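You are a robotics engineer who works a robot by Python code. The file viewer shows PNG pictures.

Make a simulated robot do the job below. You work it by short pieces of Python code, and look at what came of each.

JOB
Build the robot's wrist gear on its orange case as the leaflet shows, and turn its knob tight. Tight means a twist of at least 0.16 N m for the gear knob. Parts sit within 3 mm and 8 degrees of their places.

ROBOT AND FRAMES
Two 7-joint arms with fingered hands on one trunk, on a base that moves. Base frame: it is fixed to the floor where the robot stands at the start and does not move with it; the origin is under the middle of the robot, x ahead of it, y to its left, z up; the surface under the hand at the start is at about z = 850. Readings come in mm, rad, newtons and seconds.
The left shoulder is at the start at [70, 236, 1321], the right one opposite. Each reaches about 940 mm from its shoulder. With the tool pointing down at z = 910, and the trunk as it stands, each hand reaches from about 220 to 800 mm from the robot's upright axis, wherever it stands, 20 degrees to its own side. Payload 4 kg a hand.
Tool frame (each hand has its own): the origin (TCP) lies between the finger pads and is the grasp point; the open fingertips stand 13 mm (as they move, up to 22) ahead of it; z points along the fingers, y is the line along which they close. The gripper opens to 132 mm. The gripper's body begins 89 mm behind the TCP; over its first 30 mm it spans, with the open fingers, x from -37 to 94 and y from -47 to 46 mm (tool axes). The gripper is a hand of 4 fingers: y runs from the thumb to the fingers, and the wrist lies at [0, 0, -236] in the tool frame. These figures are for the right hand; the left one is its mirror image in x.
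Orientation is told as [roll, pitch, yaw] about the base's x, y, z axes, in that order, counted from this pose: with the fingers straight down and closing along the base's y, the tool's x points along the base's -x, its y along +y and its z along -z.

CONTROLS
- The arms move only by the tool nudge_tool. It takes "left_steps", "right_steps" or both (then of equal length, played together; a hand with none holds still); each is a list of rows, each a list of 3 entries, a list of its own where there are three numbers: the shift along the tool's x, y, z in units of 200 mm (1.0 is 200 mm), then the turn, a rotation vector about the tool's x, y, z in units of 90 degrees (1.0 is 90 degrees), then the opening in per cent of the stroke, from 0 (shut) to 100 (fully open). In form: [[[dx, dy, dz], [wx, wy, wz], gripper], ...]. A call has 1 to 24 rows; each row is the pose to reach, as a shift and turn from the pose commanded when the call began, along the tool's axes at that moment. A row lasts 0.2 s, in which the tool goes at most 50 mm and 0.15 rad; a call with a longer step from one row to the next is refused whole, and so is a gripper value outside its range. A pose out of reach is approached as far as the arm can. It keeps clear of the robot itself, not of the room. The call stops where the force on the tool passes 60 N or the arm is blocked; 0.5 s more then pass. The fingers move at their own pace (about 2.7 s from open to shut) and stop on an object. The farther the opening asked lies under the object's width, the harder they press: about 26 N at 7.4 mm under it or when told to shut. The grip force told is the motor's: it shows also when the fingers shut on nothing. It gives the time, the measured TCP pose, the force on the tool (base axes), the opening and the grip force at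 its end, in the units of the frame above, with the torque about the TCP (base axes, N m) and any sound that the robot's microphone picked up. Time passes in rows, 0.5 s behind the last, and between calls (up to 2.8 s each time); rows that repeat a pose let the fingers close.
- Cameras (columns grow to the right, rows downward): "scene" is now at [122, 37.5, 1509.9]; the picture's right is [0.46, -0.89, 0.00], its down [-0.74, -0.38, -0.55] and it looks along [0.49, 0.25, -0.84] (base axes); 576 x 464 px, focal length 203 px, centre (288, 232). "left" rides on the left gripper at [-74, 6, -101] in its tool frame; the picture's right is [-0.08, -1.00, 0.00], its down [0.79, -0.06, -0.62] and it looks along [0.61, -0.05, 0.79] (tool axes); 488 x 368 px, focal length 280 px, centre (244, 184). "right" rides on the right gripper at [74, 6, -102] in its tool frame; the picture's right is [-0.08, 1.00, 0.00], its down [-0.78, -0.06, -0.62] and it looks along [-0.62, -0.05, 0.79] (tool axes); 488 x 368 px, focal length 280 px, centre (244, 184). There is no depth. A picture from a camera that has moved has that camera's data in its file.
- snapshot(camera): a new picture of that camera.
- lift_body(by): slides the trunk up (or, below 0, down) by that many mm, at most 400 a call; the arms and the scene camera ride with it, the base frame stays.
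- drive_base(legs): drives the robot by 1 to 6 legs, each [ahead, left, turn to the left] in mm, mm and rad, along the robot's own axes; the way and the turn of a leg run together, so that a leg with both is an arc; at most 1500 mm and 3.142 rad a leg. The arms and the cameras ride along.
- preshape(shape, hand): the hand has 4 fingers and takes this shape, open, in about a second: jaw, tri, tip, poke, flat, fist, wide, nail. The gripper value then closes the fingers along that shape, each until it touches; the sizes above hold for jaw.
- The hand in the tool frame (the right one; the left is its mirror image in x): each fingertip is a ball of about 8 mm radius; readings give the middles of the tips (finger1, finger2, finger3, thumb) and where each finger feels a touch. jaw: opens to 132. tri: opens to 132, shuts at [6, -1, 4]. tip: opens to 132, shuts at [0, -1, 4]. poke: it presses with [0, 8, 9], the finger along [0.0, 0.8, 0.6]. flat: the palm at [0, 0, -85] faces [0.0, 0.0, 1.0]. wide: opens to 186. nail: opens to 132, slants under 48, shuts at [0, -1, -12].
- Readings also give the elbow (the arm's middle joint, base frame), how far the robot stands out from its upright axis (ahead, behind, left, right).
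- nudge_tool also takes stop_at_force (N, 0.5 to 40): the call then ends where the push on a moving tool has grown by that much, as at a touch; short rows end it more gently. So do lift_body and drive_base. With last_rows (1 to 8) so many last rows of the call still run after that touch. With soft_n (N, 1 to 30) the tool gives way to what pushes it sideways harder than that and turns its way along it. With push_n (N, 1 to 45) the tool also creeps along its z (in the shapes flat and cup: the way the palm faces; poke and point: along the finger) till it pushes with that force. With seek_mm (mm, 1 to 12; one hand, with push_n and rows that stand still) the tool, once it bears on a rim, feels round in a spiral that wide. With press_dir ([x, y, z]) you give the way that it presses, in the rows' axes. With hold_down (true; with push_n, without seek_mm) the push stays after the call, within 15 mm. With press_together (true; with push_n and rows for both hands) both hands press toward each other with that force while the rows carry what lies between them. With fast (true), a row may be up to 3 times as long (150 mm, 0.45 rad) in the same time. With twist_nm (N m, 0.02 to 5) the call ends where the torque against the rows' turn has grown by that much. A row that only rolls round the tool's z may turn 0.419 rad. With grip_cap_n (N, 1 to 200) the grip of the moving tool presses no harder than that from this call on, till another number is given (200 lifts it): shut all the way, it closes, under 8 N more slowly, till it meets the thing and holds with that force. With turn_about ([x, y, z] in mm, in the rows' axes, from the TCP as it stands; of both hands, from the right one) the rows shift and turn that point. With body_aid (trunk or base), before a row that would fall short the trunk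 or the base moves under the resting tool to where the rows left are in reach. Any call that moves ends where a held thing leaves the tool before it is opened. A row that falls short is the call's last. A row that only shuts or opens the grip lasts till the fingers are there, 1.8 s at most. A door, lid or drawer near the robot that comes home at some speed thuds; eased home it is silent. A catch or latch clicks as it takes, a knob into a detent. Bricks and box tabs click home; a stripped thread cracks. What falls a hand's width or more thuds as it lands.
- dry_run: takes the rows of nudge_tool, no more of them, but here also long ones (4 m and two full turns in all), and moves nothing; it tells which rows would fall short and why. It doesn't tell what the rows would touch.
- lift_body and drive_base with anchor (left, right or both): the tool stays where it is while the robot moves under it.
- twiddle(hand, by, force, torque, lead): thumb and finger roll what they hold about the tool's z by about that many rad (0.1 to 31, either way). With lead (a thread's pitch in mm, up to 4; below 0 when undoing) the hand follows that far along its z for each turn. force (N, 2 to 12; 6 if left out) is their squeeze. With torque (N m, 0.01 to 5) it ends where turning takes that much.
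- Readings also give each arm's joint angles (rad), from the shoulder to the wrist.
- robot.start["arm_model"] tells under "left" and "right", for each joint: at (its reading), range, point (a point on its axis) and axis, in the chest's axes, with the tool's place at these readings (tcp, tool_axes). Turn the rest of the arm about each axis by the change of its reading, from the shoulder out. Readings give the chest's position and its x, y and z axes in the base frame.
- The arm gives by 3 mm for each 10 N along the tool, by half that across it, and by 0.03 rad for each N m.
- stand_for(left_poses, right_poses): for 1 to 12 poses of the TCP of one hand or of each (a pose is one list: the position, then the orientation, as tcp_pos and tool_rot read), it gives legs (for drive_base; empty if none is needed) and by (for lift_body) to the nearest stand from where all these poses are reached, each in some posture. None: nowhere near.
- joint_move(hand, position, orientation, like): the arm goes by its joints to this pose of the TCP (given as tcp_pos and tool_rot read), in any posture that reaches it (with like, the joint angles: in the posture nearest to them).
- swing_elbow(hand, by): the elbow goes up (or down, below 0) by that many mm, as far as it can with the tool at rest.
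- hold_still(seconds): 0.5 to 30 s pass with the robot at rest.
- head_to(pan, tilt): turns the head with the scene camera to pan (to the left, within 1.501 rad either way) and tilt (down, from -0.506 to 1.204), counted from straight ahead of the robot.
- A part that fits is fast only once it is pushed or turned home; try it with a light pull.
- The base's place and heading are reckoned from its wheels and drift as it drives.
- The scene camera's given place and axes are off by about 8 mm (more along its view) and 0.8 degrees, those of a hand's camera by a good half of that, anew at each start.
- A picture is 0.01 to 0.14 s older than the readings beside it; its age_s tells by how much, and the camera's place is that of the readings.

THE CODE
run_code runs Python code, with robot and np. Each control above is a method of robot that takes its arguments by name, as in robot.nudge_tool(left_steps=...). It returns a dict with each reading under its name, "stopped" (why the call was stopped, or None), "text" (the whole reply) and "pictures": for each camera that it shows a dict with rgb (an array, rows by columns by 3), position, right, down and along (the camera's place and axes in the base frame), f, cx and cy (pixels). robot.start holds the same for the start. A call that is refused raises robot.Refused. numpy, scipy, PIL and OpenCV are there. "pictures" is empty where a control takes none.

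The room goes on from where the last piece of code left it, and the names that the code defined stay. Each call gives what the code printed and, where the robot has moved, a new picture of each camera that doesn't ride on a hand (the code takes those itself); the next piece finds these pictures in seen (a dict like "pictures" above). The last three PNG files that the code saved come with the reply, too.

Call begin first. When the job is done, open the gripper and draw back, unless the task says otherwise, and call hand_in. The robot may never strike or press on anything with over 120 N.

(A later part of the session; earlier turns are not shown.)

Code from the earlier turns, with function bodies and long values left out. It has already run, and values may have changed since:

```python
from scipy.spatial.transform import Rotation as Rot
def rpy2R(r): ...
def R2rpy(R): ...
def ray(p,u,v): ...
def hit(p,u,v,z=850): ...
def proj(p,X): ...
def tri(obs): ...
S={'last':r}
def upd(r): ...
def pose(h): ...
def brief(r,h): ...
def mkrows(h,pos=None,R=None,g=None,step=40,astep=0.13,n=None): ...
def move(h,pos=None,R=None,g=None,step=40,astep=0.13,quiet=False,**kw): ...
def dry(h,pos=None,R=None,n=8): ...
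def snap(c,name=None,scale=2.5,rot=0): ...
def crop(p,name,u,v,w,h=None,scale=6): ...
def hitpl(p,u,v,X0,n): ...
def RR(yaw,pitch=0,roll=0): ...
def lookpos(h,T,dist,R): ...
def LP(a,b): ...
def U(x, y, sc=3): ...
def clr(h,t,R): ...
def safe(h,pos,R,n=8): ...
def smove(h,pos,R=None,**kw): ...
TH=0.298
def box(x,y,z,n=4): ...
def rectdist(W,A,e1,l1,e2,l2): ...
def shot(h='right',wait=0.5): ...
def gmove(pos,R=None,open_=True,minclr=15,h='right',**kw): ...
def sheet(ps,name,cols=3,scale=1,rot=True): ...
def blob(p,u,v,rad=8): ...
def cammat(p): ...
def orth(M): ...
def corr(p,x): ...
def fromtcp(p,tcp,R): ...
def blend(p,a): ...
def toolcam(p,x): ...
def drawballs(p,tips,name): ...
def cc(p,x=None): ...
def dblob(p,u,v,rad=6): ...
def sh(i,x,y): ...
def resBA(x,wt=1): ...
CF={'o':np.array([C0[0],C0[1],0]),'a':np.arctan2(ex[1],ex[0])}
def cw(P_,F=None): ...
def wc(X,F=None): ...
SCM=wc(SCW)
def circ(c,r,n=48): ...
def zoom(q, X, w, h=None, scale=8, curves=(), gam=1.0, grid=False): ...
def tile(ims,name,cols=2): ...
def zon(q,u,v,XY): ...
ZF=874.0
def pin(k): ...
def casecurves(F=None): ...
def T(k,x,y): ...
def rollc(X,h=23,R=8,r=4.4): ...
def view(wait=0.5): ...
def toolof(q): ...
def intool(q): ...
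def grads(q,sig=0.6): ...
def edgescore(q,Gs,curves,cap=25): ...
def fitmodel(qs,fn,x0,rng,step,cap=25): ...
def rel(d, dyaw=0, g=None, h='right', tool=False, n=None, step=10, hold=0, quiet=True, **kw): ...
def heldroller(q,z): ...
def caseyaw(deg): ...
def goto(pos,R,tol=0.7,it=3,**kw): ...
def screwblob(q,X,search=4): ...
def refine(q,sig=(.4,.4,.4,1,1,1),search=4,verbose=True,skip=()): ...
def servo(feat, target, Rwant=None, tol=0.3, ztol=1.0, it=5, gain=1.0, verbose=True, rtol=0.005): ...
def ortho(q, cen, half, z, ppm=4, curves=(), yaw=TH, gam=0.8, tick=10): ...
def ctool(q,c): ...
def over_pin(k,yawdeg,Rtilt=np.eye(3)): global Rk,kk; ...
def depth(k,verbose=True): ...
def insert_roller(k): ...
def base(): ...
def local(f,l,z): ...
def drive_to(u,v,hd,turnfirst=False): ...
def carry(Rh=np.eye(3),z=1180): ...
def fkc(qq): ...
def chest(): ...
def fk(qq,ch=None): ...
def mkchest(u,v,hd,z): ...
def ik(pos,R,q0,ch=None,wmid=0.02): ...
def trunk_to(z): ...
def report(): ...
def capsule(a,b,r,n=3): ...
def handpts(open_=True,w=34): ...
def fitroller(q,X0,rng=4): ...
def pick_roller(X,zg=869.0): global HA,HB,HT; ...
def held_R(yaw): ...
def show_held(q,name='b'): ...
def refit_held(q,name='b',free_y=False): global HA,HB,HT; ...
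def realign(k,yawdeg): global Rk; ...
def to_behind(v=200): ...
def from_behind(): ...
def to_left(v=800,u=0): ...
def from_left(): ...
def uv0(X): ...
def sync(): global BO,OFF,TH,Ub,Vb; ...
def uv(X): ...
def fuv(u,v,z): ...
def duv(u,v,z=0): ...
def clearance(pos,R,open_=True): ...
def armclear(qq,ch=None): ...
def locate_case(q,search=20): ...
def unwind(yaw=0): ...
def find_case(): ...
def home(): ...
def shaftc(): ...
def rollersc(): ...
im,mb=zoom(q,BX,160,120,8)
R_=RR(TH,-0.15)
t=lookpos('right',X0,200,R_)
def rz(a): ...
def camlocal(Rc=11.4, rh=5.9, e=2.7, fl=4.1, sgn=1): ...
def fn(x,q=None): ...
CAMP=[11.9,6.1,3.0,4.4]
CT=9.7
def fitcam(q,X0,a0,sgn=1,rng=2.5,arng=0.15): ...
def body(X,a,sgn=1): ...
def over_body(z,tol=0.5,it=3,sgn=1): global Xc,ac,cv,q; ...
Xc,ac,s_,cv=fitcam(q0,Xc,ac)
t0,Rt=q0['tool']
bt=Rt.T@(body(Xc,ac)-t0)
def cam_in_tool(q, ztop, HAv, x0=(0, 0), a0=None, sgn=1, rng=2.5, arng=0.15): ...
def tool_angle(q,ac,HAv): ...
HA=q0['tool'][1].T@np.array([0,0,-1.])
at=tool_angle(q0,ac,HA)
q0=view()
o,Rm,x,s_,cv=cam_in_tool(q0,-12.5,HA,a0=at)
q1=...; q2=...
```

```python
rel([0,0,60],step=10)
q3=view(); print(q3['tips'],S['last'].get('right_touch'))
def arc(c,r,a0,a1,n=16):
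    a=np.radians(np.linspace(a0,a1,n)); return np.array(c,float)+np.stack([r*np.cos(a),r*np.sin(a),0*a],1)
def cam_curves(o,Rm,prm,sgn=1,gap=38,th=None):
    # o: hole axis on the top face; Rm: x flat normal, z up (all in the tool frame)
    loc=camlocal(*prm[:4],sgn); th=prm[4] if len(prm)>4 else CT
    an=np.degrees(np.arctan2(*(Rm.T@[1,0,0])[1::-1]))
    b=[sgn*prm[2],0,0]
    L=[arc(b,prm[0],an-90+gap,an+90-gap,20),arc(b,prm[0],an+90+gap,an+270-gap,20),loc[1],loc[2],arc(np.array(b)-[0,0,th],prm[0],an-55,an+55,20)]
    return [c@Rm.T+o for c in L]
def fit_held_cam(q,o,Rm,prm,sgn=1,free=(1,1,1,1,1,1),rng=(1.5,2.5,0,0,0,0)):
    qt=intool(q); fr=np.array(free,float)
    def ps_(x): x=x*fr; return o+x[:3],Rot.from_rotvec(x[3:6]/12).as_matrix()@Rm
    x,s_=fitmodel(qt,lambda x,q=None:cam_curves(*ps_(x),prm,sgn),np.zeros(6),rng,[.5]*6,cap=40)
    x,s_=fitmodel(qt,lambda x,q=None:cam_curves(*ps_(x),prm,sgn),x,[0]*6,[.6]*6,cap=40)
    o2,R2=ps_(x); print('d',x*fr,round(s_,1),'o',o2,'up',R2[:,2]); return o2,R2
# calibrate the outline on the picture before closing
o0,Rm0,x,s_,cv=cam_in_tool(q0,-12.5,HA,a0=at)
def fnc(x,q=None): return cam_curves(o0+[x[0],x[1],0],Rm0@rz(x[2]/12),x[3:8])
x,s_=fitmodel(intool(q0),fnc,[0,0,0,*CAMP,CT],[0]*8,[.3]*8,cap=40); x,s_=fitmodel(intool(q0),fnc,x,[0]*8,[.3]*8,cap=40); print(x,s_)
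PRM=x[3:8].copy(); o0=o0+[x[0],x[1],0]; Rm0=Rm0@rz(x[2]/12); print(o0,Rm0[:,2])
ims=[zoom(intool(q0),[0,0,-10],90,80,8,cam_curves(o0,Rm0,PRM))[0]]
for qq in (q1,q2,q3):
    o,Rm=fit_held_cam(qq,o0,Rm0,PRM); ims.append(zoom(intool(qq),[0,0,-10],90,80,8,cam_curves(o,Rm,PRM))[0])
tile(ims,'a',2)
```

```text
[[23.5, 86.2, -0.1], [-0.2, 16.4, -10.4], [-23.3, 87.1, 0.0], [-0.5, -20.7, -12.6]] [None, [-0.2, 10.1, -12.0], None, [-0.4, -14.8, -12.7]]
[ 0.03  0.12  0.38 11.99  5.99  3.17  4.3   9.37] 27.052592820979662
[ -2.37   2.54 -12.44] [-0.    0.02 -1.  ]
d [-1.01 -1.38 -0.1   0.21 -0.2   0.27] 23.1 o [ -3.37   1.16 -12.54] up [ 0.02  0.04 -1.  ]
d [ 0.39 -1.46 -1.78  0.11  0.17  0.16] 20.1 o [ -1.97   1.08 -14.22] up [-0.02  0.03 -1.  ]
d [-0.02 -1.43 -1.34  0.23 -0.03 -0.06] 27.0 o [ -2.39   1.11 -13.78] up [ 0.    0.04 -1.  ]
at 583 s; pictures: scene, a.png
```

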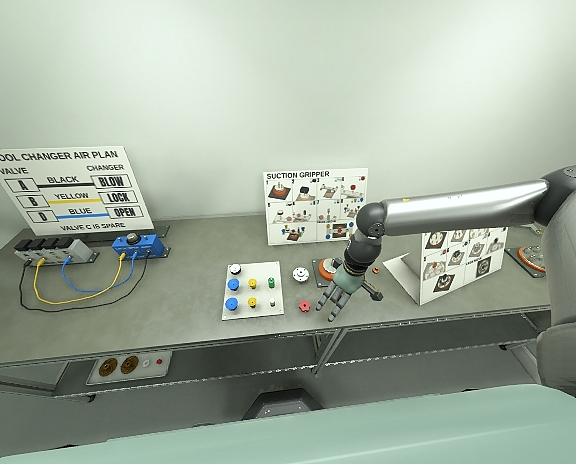

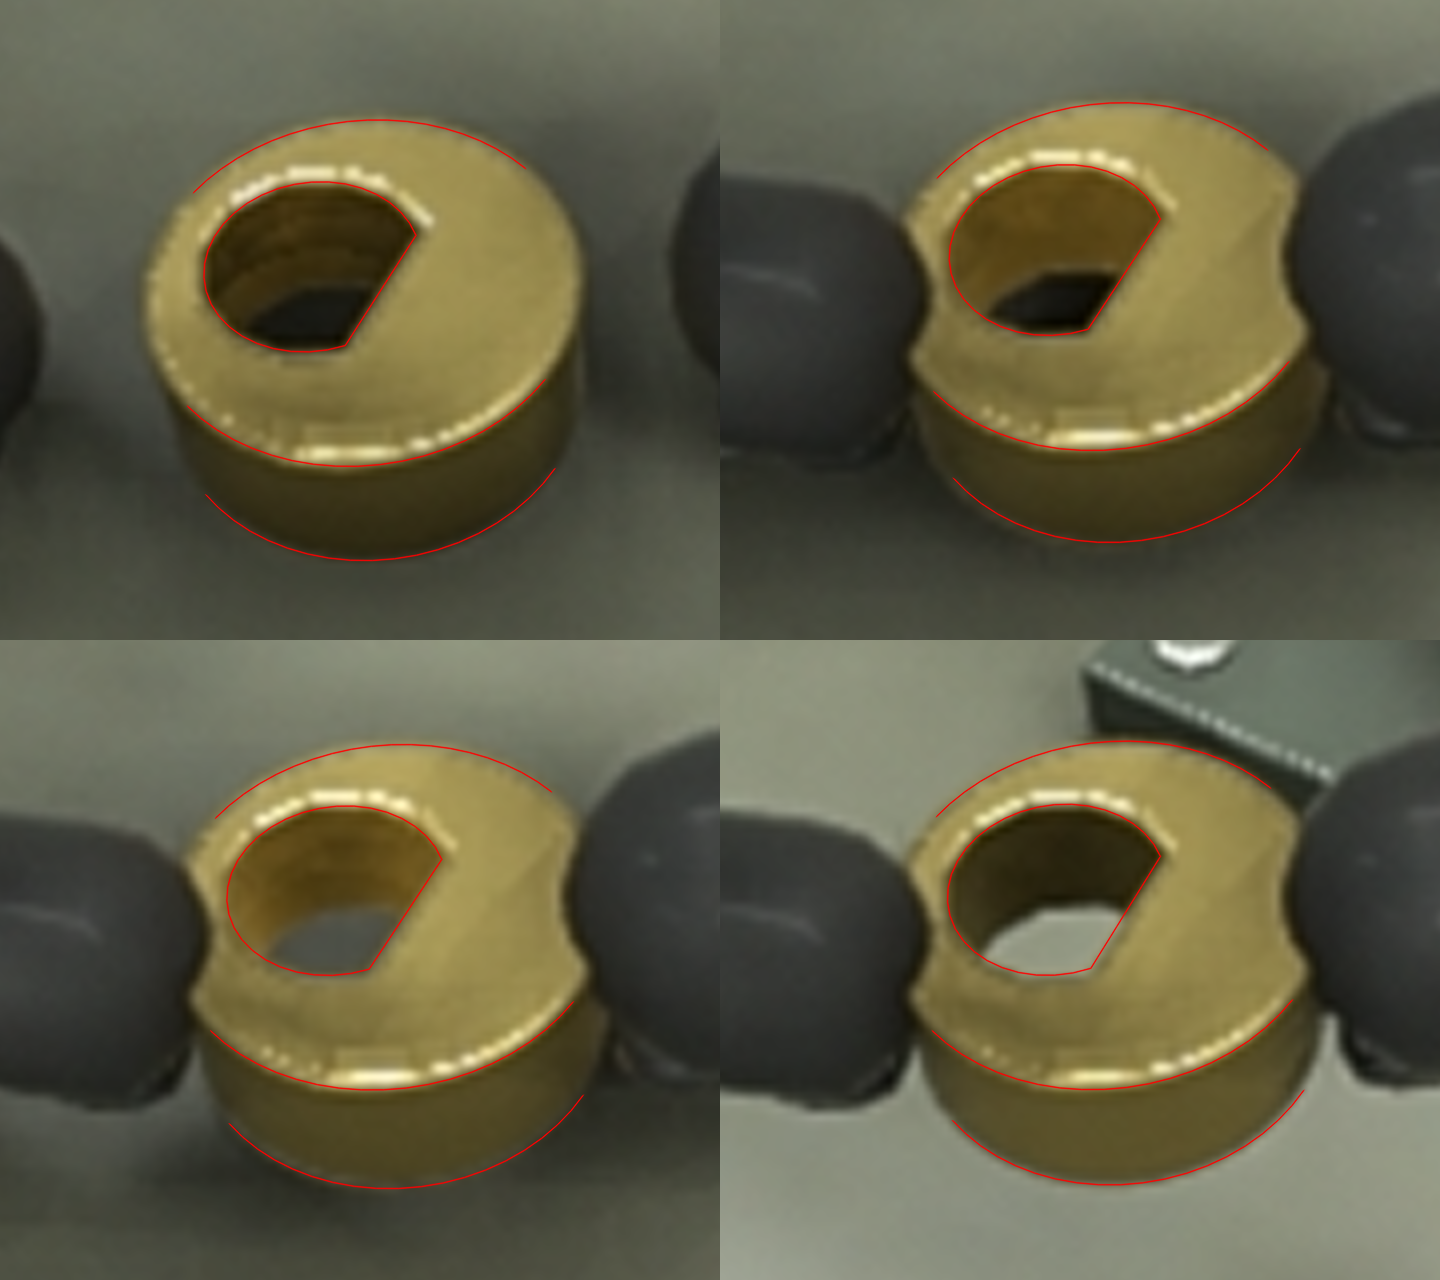

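```python
HO,HR=o,Rm; HA=-HR[:,2]
from_left()
q=home()
o,Rm=fit_held_cam(q,HO,HR,PRM,rng=(1,1,0,0,0,0)); tile([zoom(intool(q),[0,0,-10],90,80,9,cam_curves(o,Rm,PRM))[0]],'a',1); print(q['tips'])
```

```text
base [ -5.52 -19.88  -0.01] None
case: n 3 score 240 shift [-12.23  -8.18] turn -0.0115 dz 0.06 res 0.05
d [-0.43  0.21  0.63 -0.02  0.04  0.34] 21.5 o [ -2.81   1.32 -13.15] up [-0.    0.04 -1.  ]
[[22.9, 87.4, 0.2], [-0.2, 16.4, -10.4], [-23.3, 87.1, 0.0], [-0.1, -20.6, -13.0]]
at 595 s; pictures: scene, b.png, a.png
```

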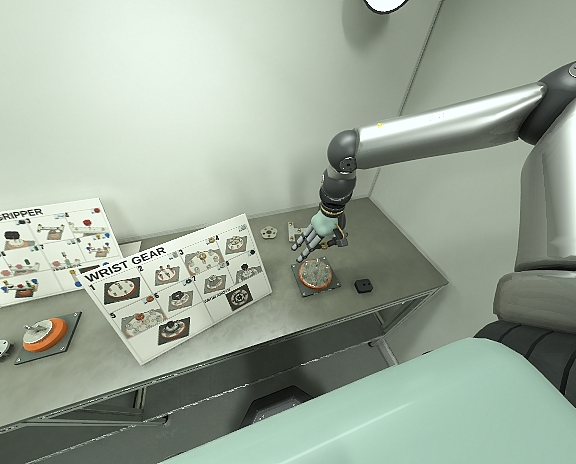

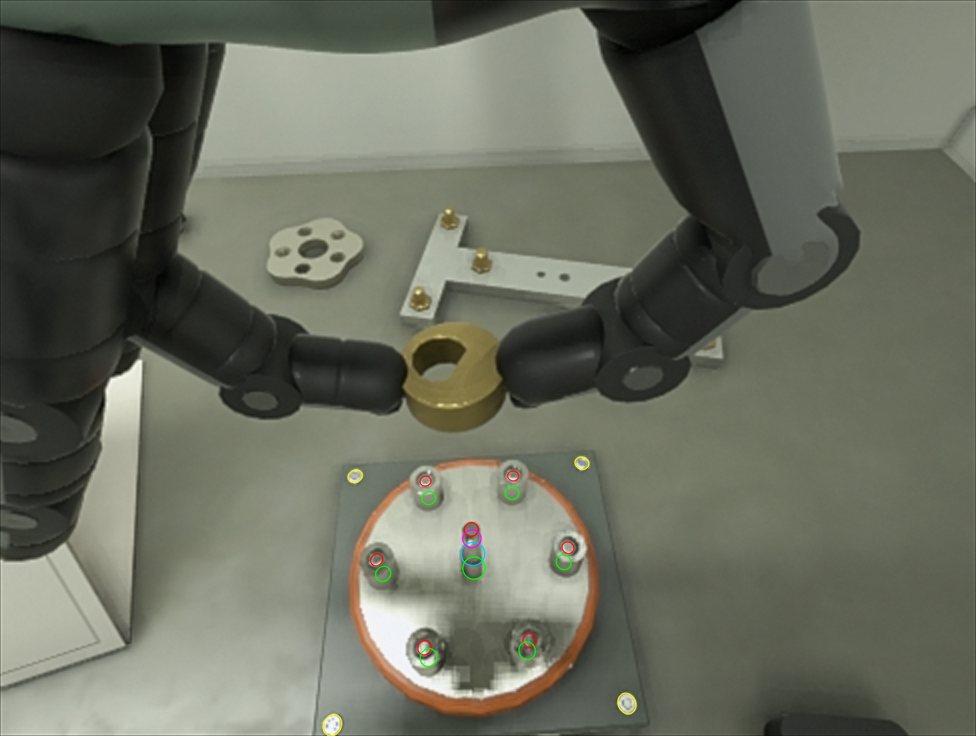

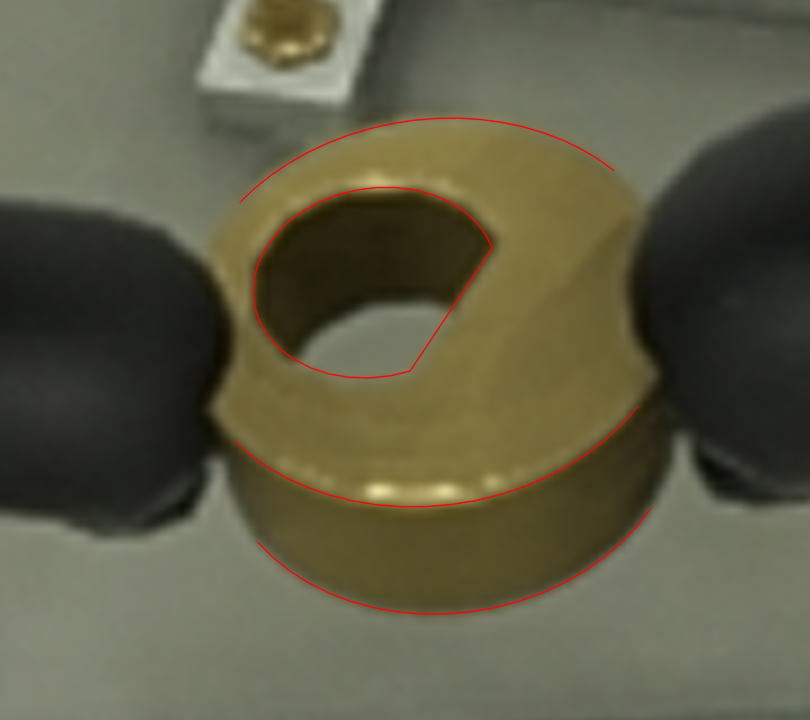

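```python
HO=(HO+o)/2; HR=orth(HR+Rm); HA=-HR[:,2]; HB=HO+HA*CT
def part_R(ang=0): return rz(CF['a']+ang)@HR.T
Rk=part_R(); print(np.degrees(R2rpy(Rk)-[0,0,caseyaw(0)]))
def showpart(q,name='a',sgn=1,extra=()):
    cv=[(ctool(q,c),1) for c in cam_curves(HO,HR,PRM,sgn)]
    tile([zoom(q,ctool(q,HO),200,150,6.5,shaftc()+[cw(circ([0,0,923],3)),(cw(circ([0,0,912.6],3.8)),3)]+rollersc()+[(cw(circ(s_,4)),4) for s_ in SCM]+cv+list(extra),gam=0.8)[0]],name,1)
goto(cw([0.85,0,960])-Rk@HB,Rk,it=0)
goto(cw([0.85,0,933])-Rk@HB,Rk,it=1,step=15)
q,e_=servo(HB,cw([0.85,0,926.5]),None,tol=0.5,gain=0.7,it=6,ztol=1.5)
print('tilt',Rot.from_matrix(Rk@q['tool'][1].T).as_rotvec()*1000)
showpart(q)
```

```text
[ 2.46 -0.01 29.88]
  err [ 0.53 -2.09 -6.39] w [0. 0. 0.] n 3
  err [-0.2  -0.7  -1.86] w [0. 0. 0.] n 3
  err [ 0.15 -0.57 -0.07] w [0. 0. 0.] n 3
  err [ 0.08 -0.59 -0.2 ] w [0. 0. 0.] n 3
  err [ 0.1  -0.57 -0.16] w [0. 0. 0.] n 3
  err [ 0.18  0.69 -0.41] w [0. 0. 0.] n 3
  err [-0.44 -0.19 -0.68] w [0. 0. 0.] n 3
tilt [-1.28 -0.14  0.07]
at 603 s; pictures: scene, a.png
```

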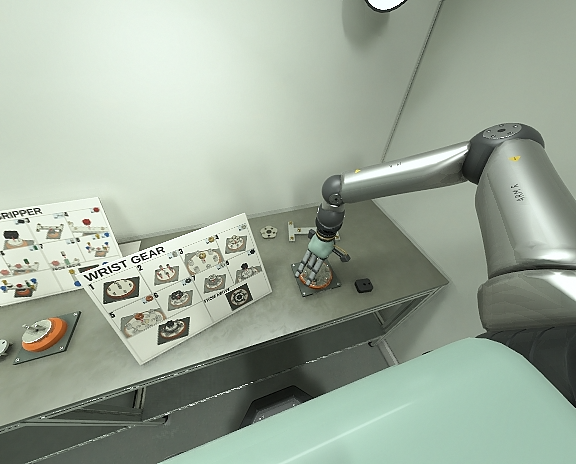

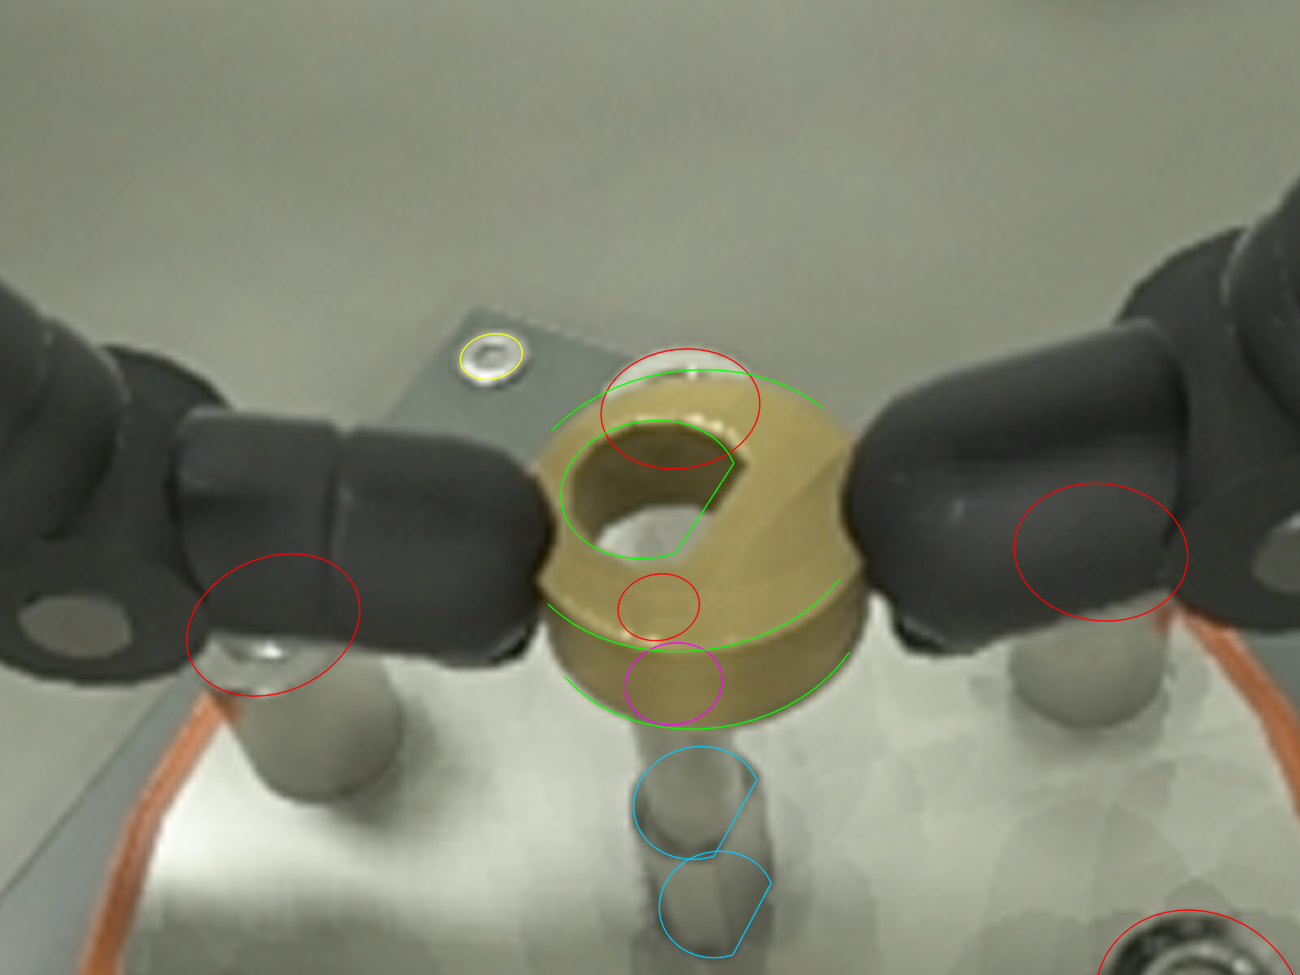

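```python
def track_cam(q,sgn=1,rot=False):
    global HO,HR,HB,HA
    qt=intool(q); o,Rm=HO.copy(),HR.copy()
    def ps_(x): return o+[x[0],x[1],0],(Rot.from_rotvec(np.array(x[2:5])/12).as_matrix()@Rm if rot else Rm)
    n=5 if rot else 2
    x,s_=fitmodel(qt,lambda x,q=None:cam_curves(*ps_(x),PRM,sgn),np.zeros(n),[1.5,1.5,0,0,0][:n],[.5]*n,cap=40)
    HO,HR=ps_(x); HA=-HR[:,2]; HB=HO+HA*CT; return x,s_
def servo2(track,target,tol=0.45,ztol=1.5,it=7,gain=0.7):
    for i in range(it+1):
        q=refine(view(),verbose=False); x,s_=track(q); e_=target-ctool(q,HB)
        print('  err(case)',e_@rz(CF['a']),'n',q.get('nscrew'),'trk',x,round(s_,1),'F',S['last']['right_mean force'])
        if (np.hypot(*e_[:2])<tol and abs(e_[2])<ztol) or i==it: break
        d=e_*(gain if np.linalg.norm(e_)<2.5 else 0.9)
        if abs(e_[2])<ztol*0.6: d[2]=0
        rel(d)
    return q,e_
q,e_=servo2(track_cam,cw([0.85,0,926.5]),tol=0.6)
r=rel([0,0,-16],step=2,stop_at_force=2.5,quiet=False)
q=refine(view()); print(track_cam(q),wc(ctool(q,HB)),S['last']['right_mean force'])
showpart(q)
```

```text
err(case) [-0.58 -0.67 -0.64] n 3 trk [ 0.18 -0.64] 21.8 F [0.0, 0.15, -0.13]
  err(case) [-0.48 -0.43 -0.95] n 3 trk [-0.09  0.09] 21.6 F [-0.07, 0.06, -0.01]
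  err(case) [-0.29  0.74 -0.22] n 3 trk [-0.04  0.07] 21.8 F [0.07, 0.1, -0.22]
  err(case) [0.24 0.1  0.27] n 3 trk [ 0.01 -0.  ] 21.4 F [-0.18, 0.09, -0.25]
right t 608.7 pos [528.7, -134.3, 908.7] rot [0.046, -0.001, 0.775] F [-0.5, -0.2, 0.4] M [-0.02, -0.03, 0.0] w 17.6 gf 9.5 stop None
   | right_touch: [-, [-0.6, 9.8, -11.8], -, [0.5, -14.5, -12.3]]
   | right joints allow a turn about the tool's z of: [2.618, -3.665]
screws [0, 1, 3] res 0.195 shift [-0.97  0.43 -0.67]
(array([ 0.01, -0.  ]), np.float64(21.193883182503633)) [  0.71  -0.38 911.71] [-0.28, 0.19, 0.14]
at 609 s; pictures: scene, a.png
```

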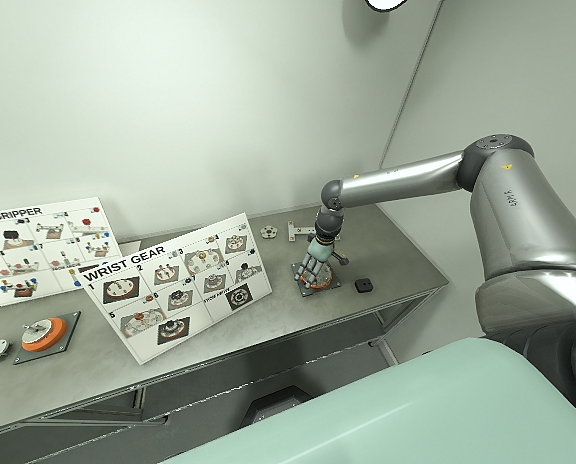

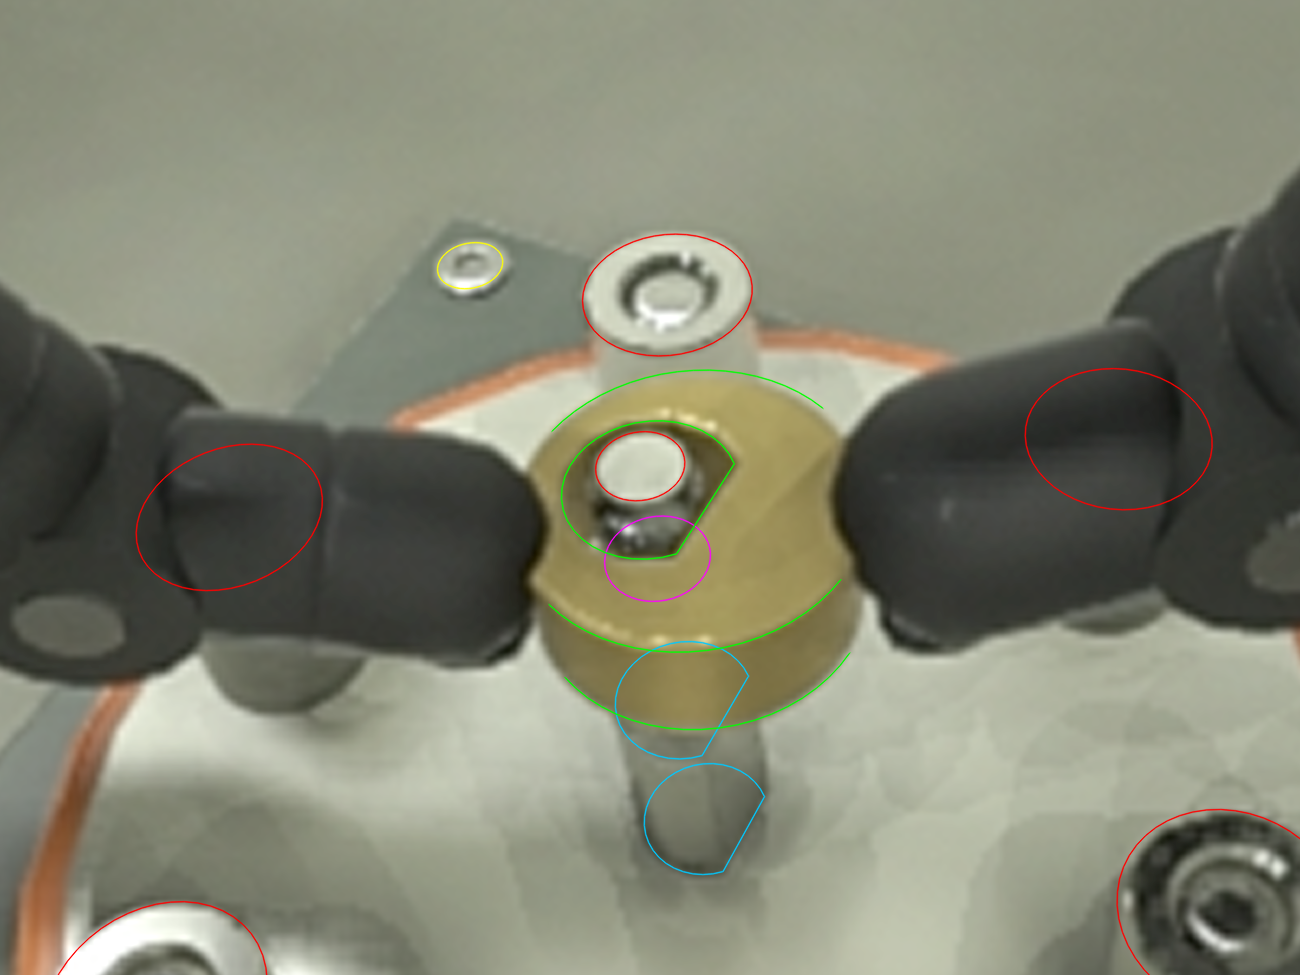

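```python
r=rel(rz(CF['a'])@[-0.3,0.3,-14],step=2,stop_at_force=2.5)
q,e_=servo2(track_cam,cw([0.1,0,896.3]),tol=0.4)
r=rel([0,0,-9],step=1,stop_at_force=3,quiet=False)
q=refine(view()); print(track_cam(q),wc(ctool(q,HB)),S['last']['right_mean force'])
showpart(q)
```

```text
err(case) [ 0.39 -0.29 -0.92] n 3 trk [0.07 0.16] 13.3 F [0.07, -0.97, -0.26]
  err(case) [ 0.35 -0.07 -0.22] n 3 trk [-0.02 -0.03] 13.7 F [-0.17, -0.28, 0.08]
right t 614.8 pos [527.7, -133.1, 883.4] rot [0.043, -0.003, 0.774] F [-1.4, -0.5, 0.2] M [-0.03, 0.02, 0.02] w 17.9 gf 9.1 stop None
   | right_touch: [-, [-0.1, 10.0, -11.3], -, [0.2, -13.4, -13.1]]
   | right joints allow a turn about the tool's z of: [2.618, -3.491]
screws [0, 1, 3] res 0.09 shift [-0.13 -0.1   0.26]
(array([-0.1 ,  0.29]), np.float64(13.076686754945651)) [ -0.1   -0.09 887.2 ] [-0.33, 0.15, 0.07]
at 615 s; pictures: scene, a.png
```

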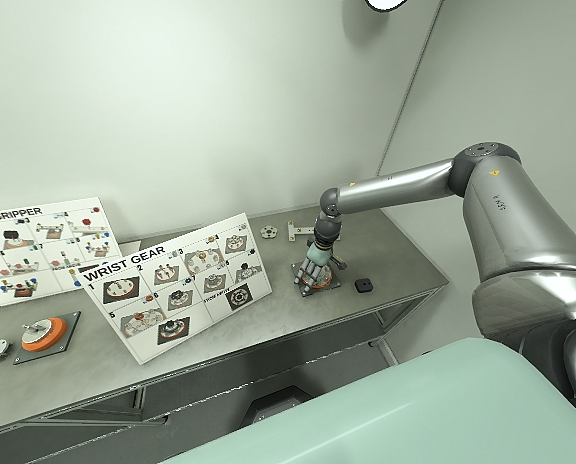

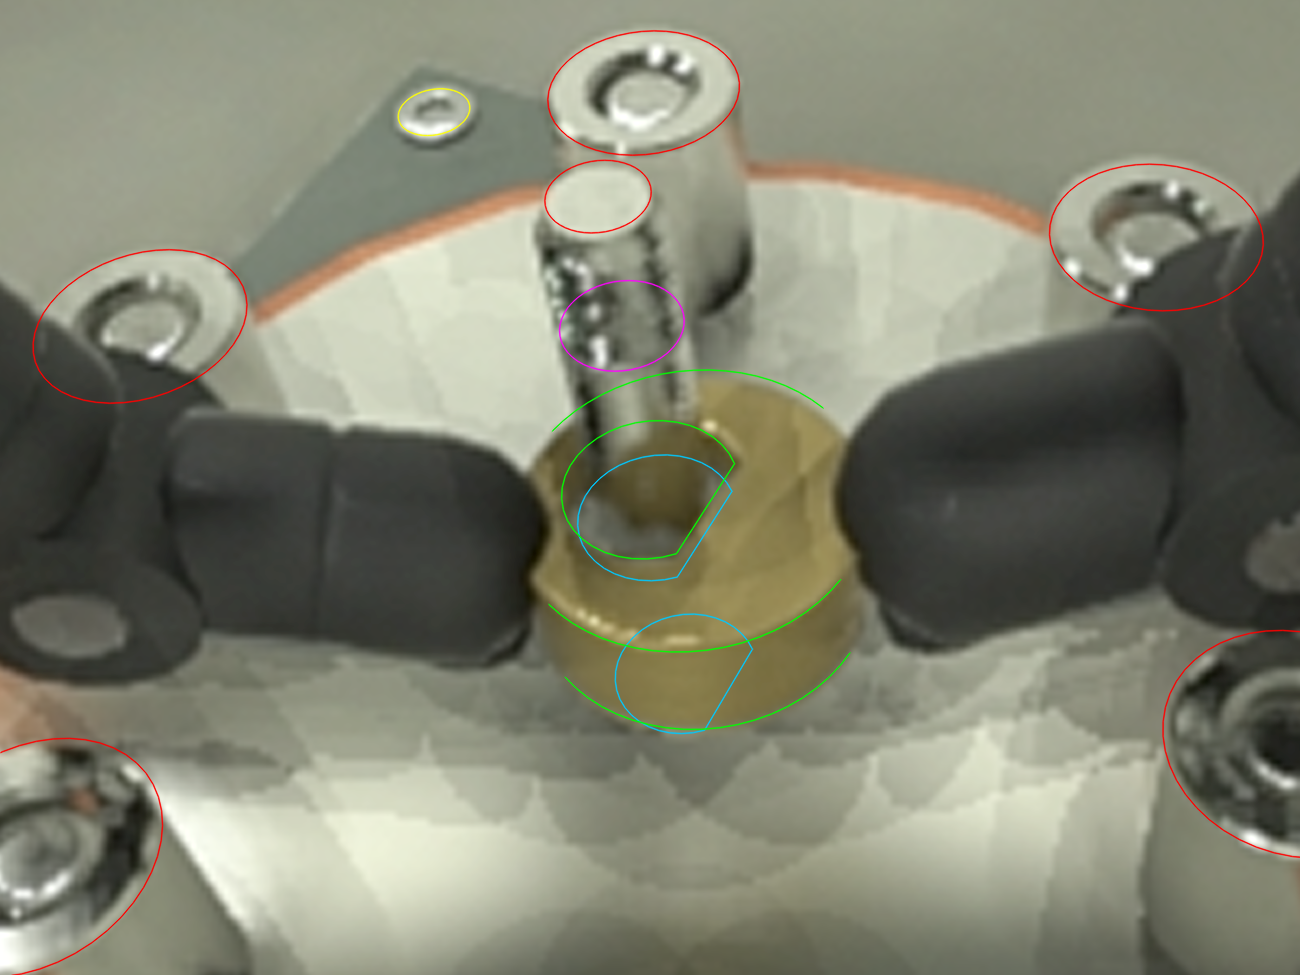

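```python
r=rel([0,0,-9],step=1.5,stop_at_force=4,quiet=False)
r=rel([0,0,0],hold=8,push_n=4,press_dir=list(map(float,HA)),quiet=False)
q=refine(view()); print(track_cam(q),wc(ctool(q,HB)),S['last']['right_mean force'])
showpart(q)
```

```text
right t 616.9 pos [526.9, -134.2, 875.2] rot [0.043, -0.001, 0.774] F [0.7, 0.4, -0.2] M [-0.01, 0.01, -0.02] w 18.1 gf 8.8 stop None
   | right_touch: [-, [0.0, 10.5, -10.7], -, [-0.1, -13.5, -12.7]]
   | right joints allow a turn about the tool's z of: [2.618, -3.491]
right t 618.8 pos [528.4, -133.8, 870.7] rot [0.041, -0.003, 0.772] F [0.7, -1.8, 3.3] M [-0.05, -0.04, 0.0] w 18.5 gf 9.4 stop None
   | right_touch: [-, [0.6, 9.9, -10.6], -, [-0.7, -15.5, -9.2]]
   | right joints allow a turn about the tool's z of: [2.618, -3.491]
screws [0, 1] res 0.045 shift [-0.82  0.34 -0.37]
(array([-0.36,  0.14]), np.float64(10.469831974287622)) [ -0.2   -0.34 874.65] [0.33, -1.79, 4.46]
at 619 s; pictures: scene, a.png
```

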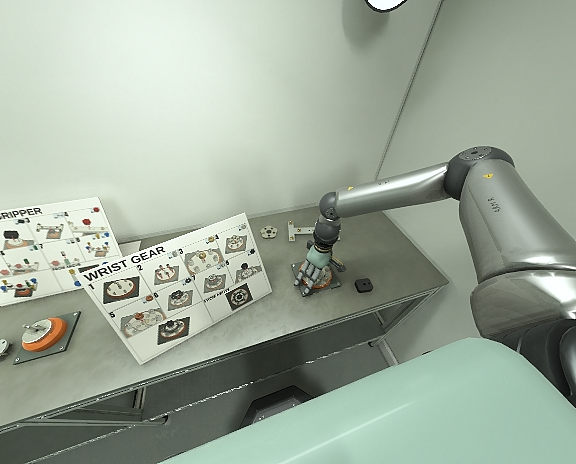

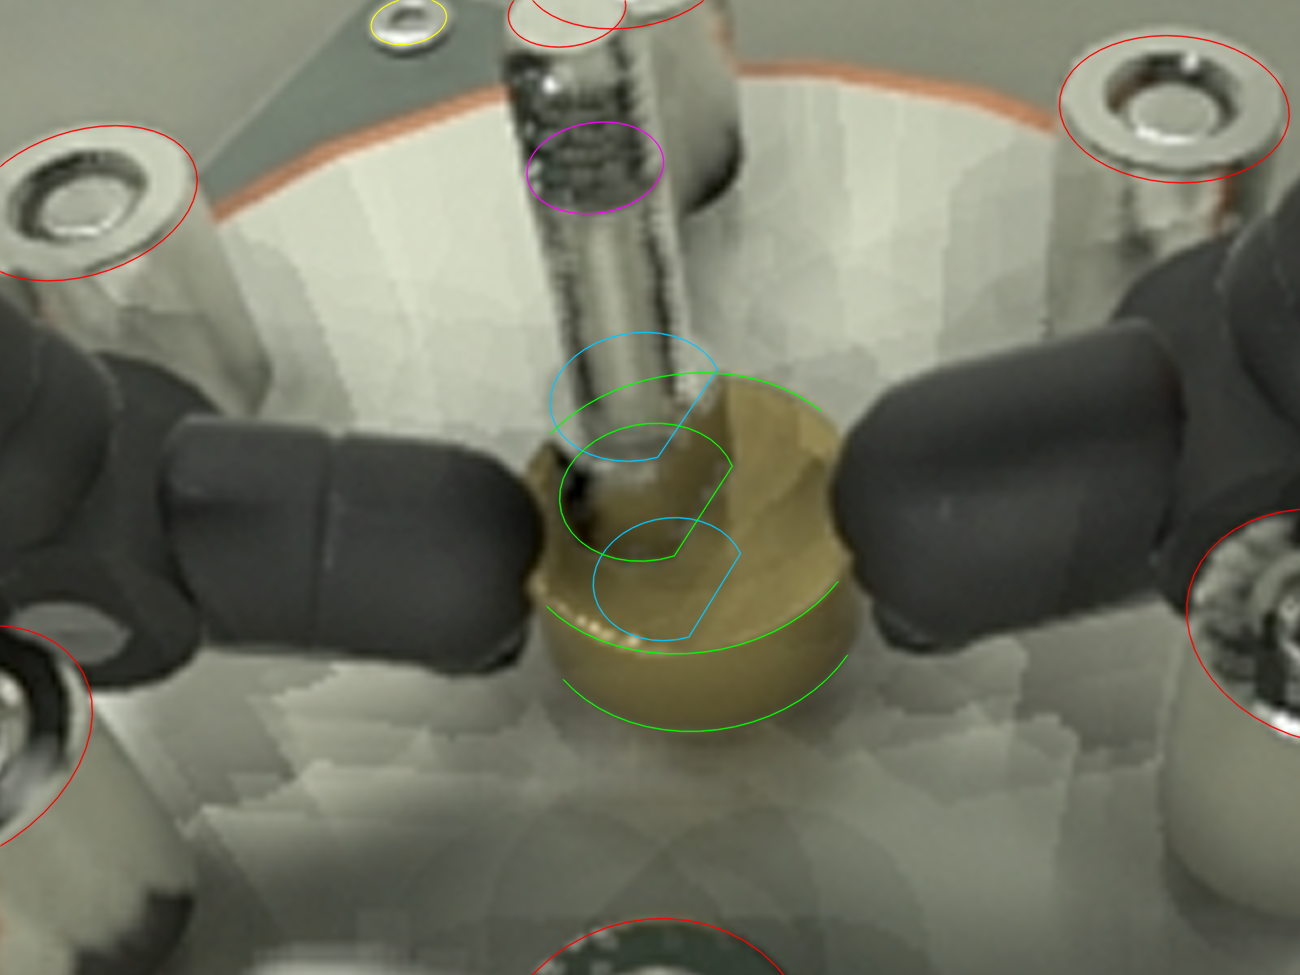

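```python
rel([0,0,0.8])
r=rel([0,0,0],g=25,hold=2,quiet=False)
r=rel([0,0,12],step=3,stop_at_force=5,quiet=False)
assert not r['stopped']
rel([0,0,70],step=12)
q=refine(view())
Xb,ab,s_,cv=fitcam(q,cw([0,0,ZF+CT]),CF['a'],1,1.6); print(wc(Xb),np.degrees(ab-CF['a']),s_)
tile([zoom(q,cw([0,0,885]),160,120,8,rollersc()+[(c,1) for c in cv]+[(cv[0]-[0,0,CT],2)])[0]],'a',1)
```

```text
right t 621.7 pos [527.8, -134.7, 871.6] rot [0.037, -0.001, 0.775] F [0.6, -0.8, 4.8] M [-0.09, -0.12, -0.03] w 35.5 gf 0.0 stop None
   | right_touch: [-, -, -, [-0.2, -30.1, -3.5]]
   | right joints allow a turn about the tool's z of: [2.618, -3.491]
right t 623.0 pos [528.2, -133.0, 883.0] rot [0.042, 0.0, 0.774] F [0.0, 0.2, 0.5] M [-0.01, -0.01, 0.0] w 33.7 gf 0.0 stop None
   | right joints allow a turn about the tool's z of: [2.618, -3.491]
screws [0, 1, 3] res 0.195 shift [-0.59  0.42 -0.66]
[ -0.6   -0.16 883.7 ] 6.037710618376084 15.09796415637293
at 625 s; pictures: scene, a.png
```

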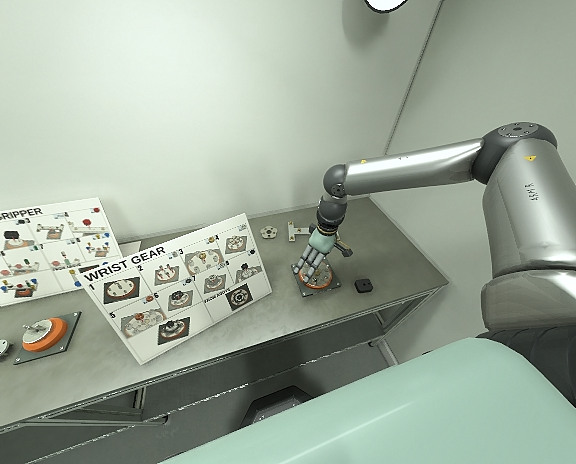

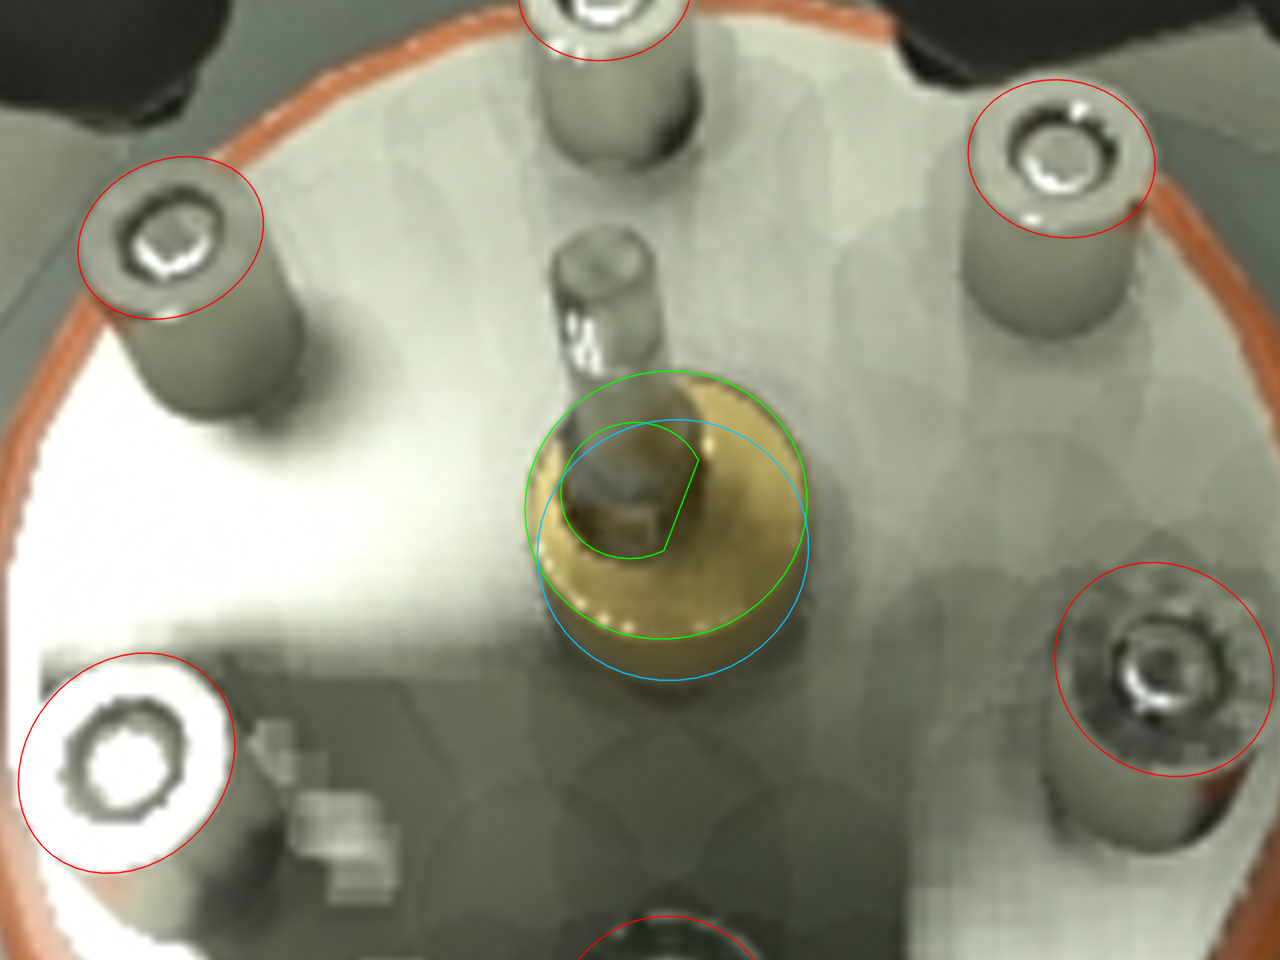

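```python
rel([0,0,50],step=20)
upd(robot.preshape(shape='tip',hand='right')); rel([0,0,0],g=100,grip_cap_n=14)
a=S['last']['robot x, y, heading'][2]
gmove(local(440,-290,1120),RR(a),quiet=True)
trunk_to(1420)
drive_to(0,-20,np.pi/4)
upd(robot.head_to(pan=-1.0,tilt=0.75))
gmove(fuv(600,-170,1200),RR(TH+0.5),quiet=True); report()
WD=fuv(772,-147,860)
R_=RR(TH+0.3,0.35); t=lookpos('right',WD,230,R_); print(uv(t),clearance(t,R_))
gmove(t+[0,0,100],RR(TH+0.3,0.1),quiet=True); report()
gmove(t,R_,quiet=True); report()
VW=[view()]
im,mw=zoom(VW[0],WD,220,170,6); tile([im],'a',1)
```

```text
base [ -0.69 -20.86   0.79] None
right hand would fall short: row 4, 5, 6, 7, 8 (row 4: joint 3, 5 at its end (1 is at the shoulder); short by 26.0 mm and 0.017 rad; another posture of the arm reaches the last pose; with body_aid the robot looks for a place from which the rows are in reach)
right fingertips at the last pose, as now bent (base frame): [[511.0, 45.0, 1212.0], [547.0, 41.0, 1195.0], [544.0, 78.0, 1212.0], [650.0, -68.0, 1196.0]]
Traceback (most recent call last):
  File "code88", line 9, in <module>
    gmove(fuv(600,-170,1200),RR(TH+0.5),quiet=True); report()
    ~~~~~^^^^^^^^^^^^^^^^^^^^^^^^^^^^^^^^^^^^^^^^^^
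  File "code20", line 14, in gmove
    return smove(h,pos,R,**kw)
  File "code9", line 13, in smove
    if not safe(h,pos,R): raise Exception('not in reach')
                          ^^^^^^^^^^^^^^^^^^^^^^^^^^^^^^^
Exception: not in reach
at 635 s; pictures: scene
```

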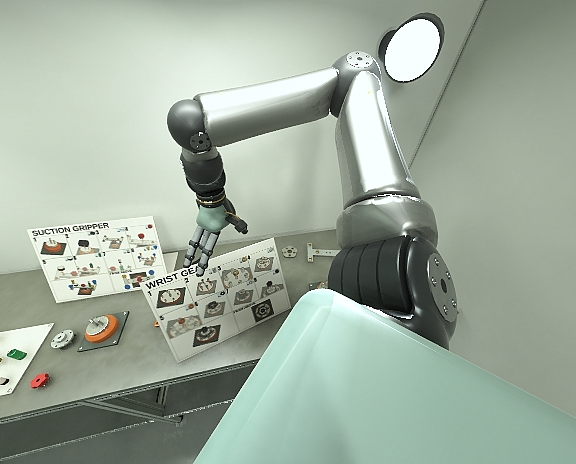

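```python
trunk_to(1455); report()
for T_,R_ in [(fuv(690,-40,1180),RR(TH+0.5)),(fuv(690,-40,1180),RR(TH+0.5,-0.2)),(fuv(700,0,1170),RR(TH+0.5,-0.1))]:
    print(clearance(T_,R_),safe('right',T_,R_))
```

```text
tcp [ 522.7   90.9 1249.5] q [ 2.35  0.94 -2.21  2.12 -1.36  0.38  1.08] elbow [ 528.05 -195.12 1600.2 ] {'leaf': 330, 'wall': 308, 'rwall': 466} {'leaf': 141, 'leaf2': 443, 'wall': 309, 'rwall': 737, 'table': 386} chest 1455.2
{'leaf': 61, 'leaf2': 379, 'wall': 143, 'rwall': 602, 'table': 316} True
{'leaf': 57, 'leaf2': 383, 'wall': 155, 'rwall': 601, 'table': 316} True
{'leaf': 56, 'leaf2': 340, 'wall': 143, 'rwall': 642, 'table': 306} True
at 636 s; pictures: scene
```

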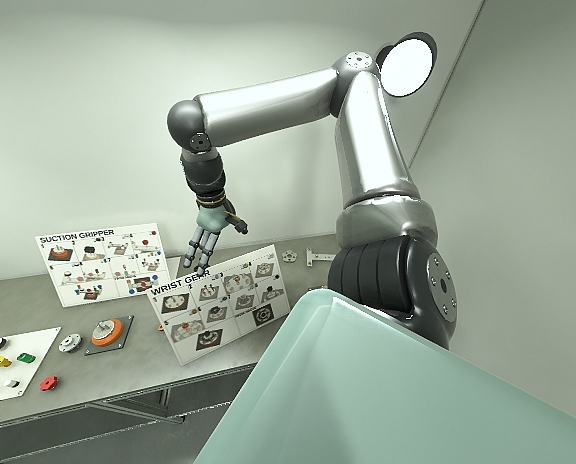

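```python
gmove(fuv(700,-40,1180),RR(TH+0.5),quiet=True); report()
gmove(fuv(740,-170,1120),RR(TH+0.2),quiet=True); report()
WD=fuv(772,-147,860)
R_=RR(TH+0.1,0.1); t=lookpos('right',WD,220,R_); print(uv(t),clearance(t,R_))
gmove(fuv(745,-160,1030),R_,quiet=True); report()
trunk_to(1385); 
gmove(t,R_,quiet=True); report()
VW=[view()]
im,mw=zoom(VW[0],WD,220,170,6); tile([im],'a',1)
R_=RR(TH+1.2,0.1); t=lookpos('right',WD,220,R_); print(uv(t),clearance(t,R_))
gmove(t,R_,quiet=True); report()
VW.append(view())
im,mw2=zoom(VW[1],WD,220,170,6); tile([im],'b',1)
```

```text
tcp [ 699.23  -37.35 1181.7 ] q [ 2.29  1.19 -2.42  1.64 -1.39  0.24  0.65] elbow [ 528.9  -265.66 1536.3 ] {'leaf': 260, 'wall': 136, 'rwall': 397} {'leaf': 64, 'leaf2': 374, 'wall': 134, 'rwall': 628, 'table': 318} chest 1455.5
tcp [ 739.85 -170.81 1117.9 ] q [ 2.21  1.46 -2.36  1.43 -1.42  0.1   0.55] elbow [ 504.33 -327.44 1470.6 ] {'leaf': 242, 'wall': 97, 'rwall': 332} {'leaf': 64, 'leaf2': 460, 'wall': 91, 'rwall': 492, 'table': 254} chest 1450.1
[ 717.72 -148.01  937.84] {'leaf': 82, 'leaf2': 426, 'wall': 100, 'rwall': 485, 'table': 74}
tcp [ 744.47 -161.9  1033.7 ] q [ 1.78  1.28 -2.26  1.22 -1.22  0.28  0.63] elbow [ 534.41 -274.15 1455.2 ] {'leaf': 183, 'wall': 68, 'rwall': 387} {'leaf': 90, 'leaf2': 441, 'wall': 73, 'rwall': 501, 'table': 170} chest 1447.6
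tcp [ 715.83 -146.59  937.6 ] q [ 1.67  1.31 -2.17  1.33 -1.15  0.21  0.73] elbow [ 532.32 -284.04 1380.7 ] {'leaf': 108, 'wall': 95, 'rwall': 377} {'leaf': 80, 'leaf2': 424, 'wall': 102, 'rwall': 516, 'table': 74} chest 1385.7
[ 748.28 -195.83  937.84] {'leaf': 123, 'leaf2': 515, 'wall': 57, 'rwall': 443, 'table': 74}
tcp [ 749.58 -197.06  936.9 ] q [ 1.61  1.31 -2.15  1.2  -1.15  0.15 -0.48] elbow [ 531.27 -282.53 1377.3 ] {'leaf': 138, 'wall': 76, 'rwall': 381} {'leaf': 125, 'leaf2': 516, 'wall': 79, 'rwall': 441, 'table': 73} chest 1388.9
at 646 s; pictures: scene, a.png, b.png
```

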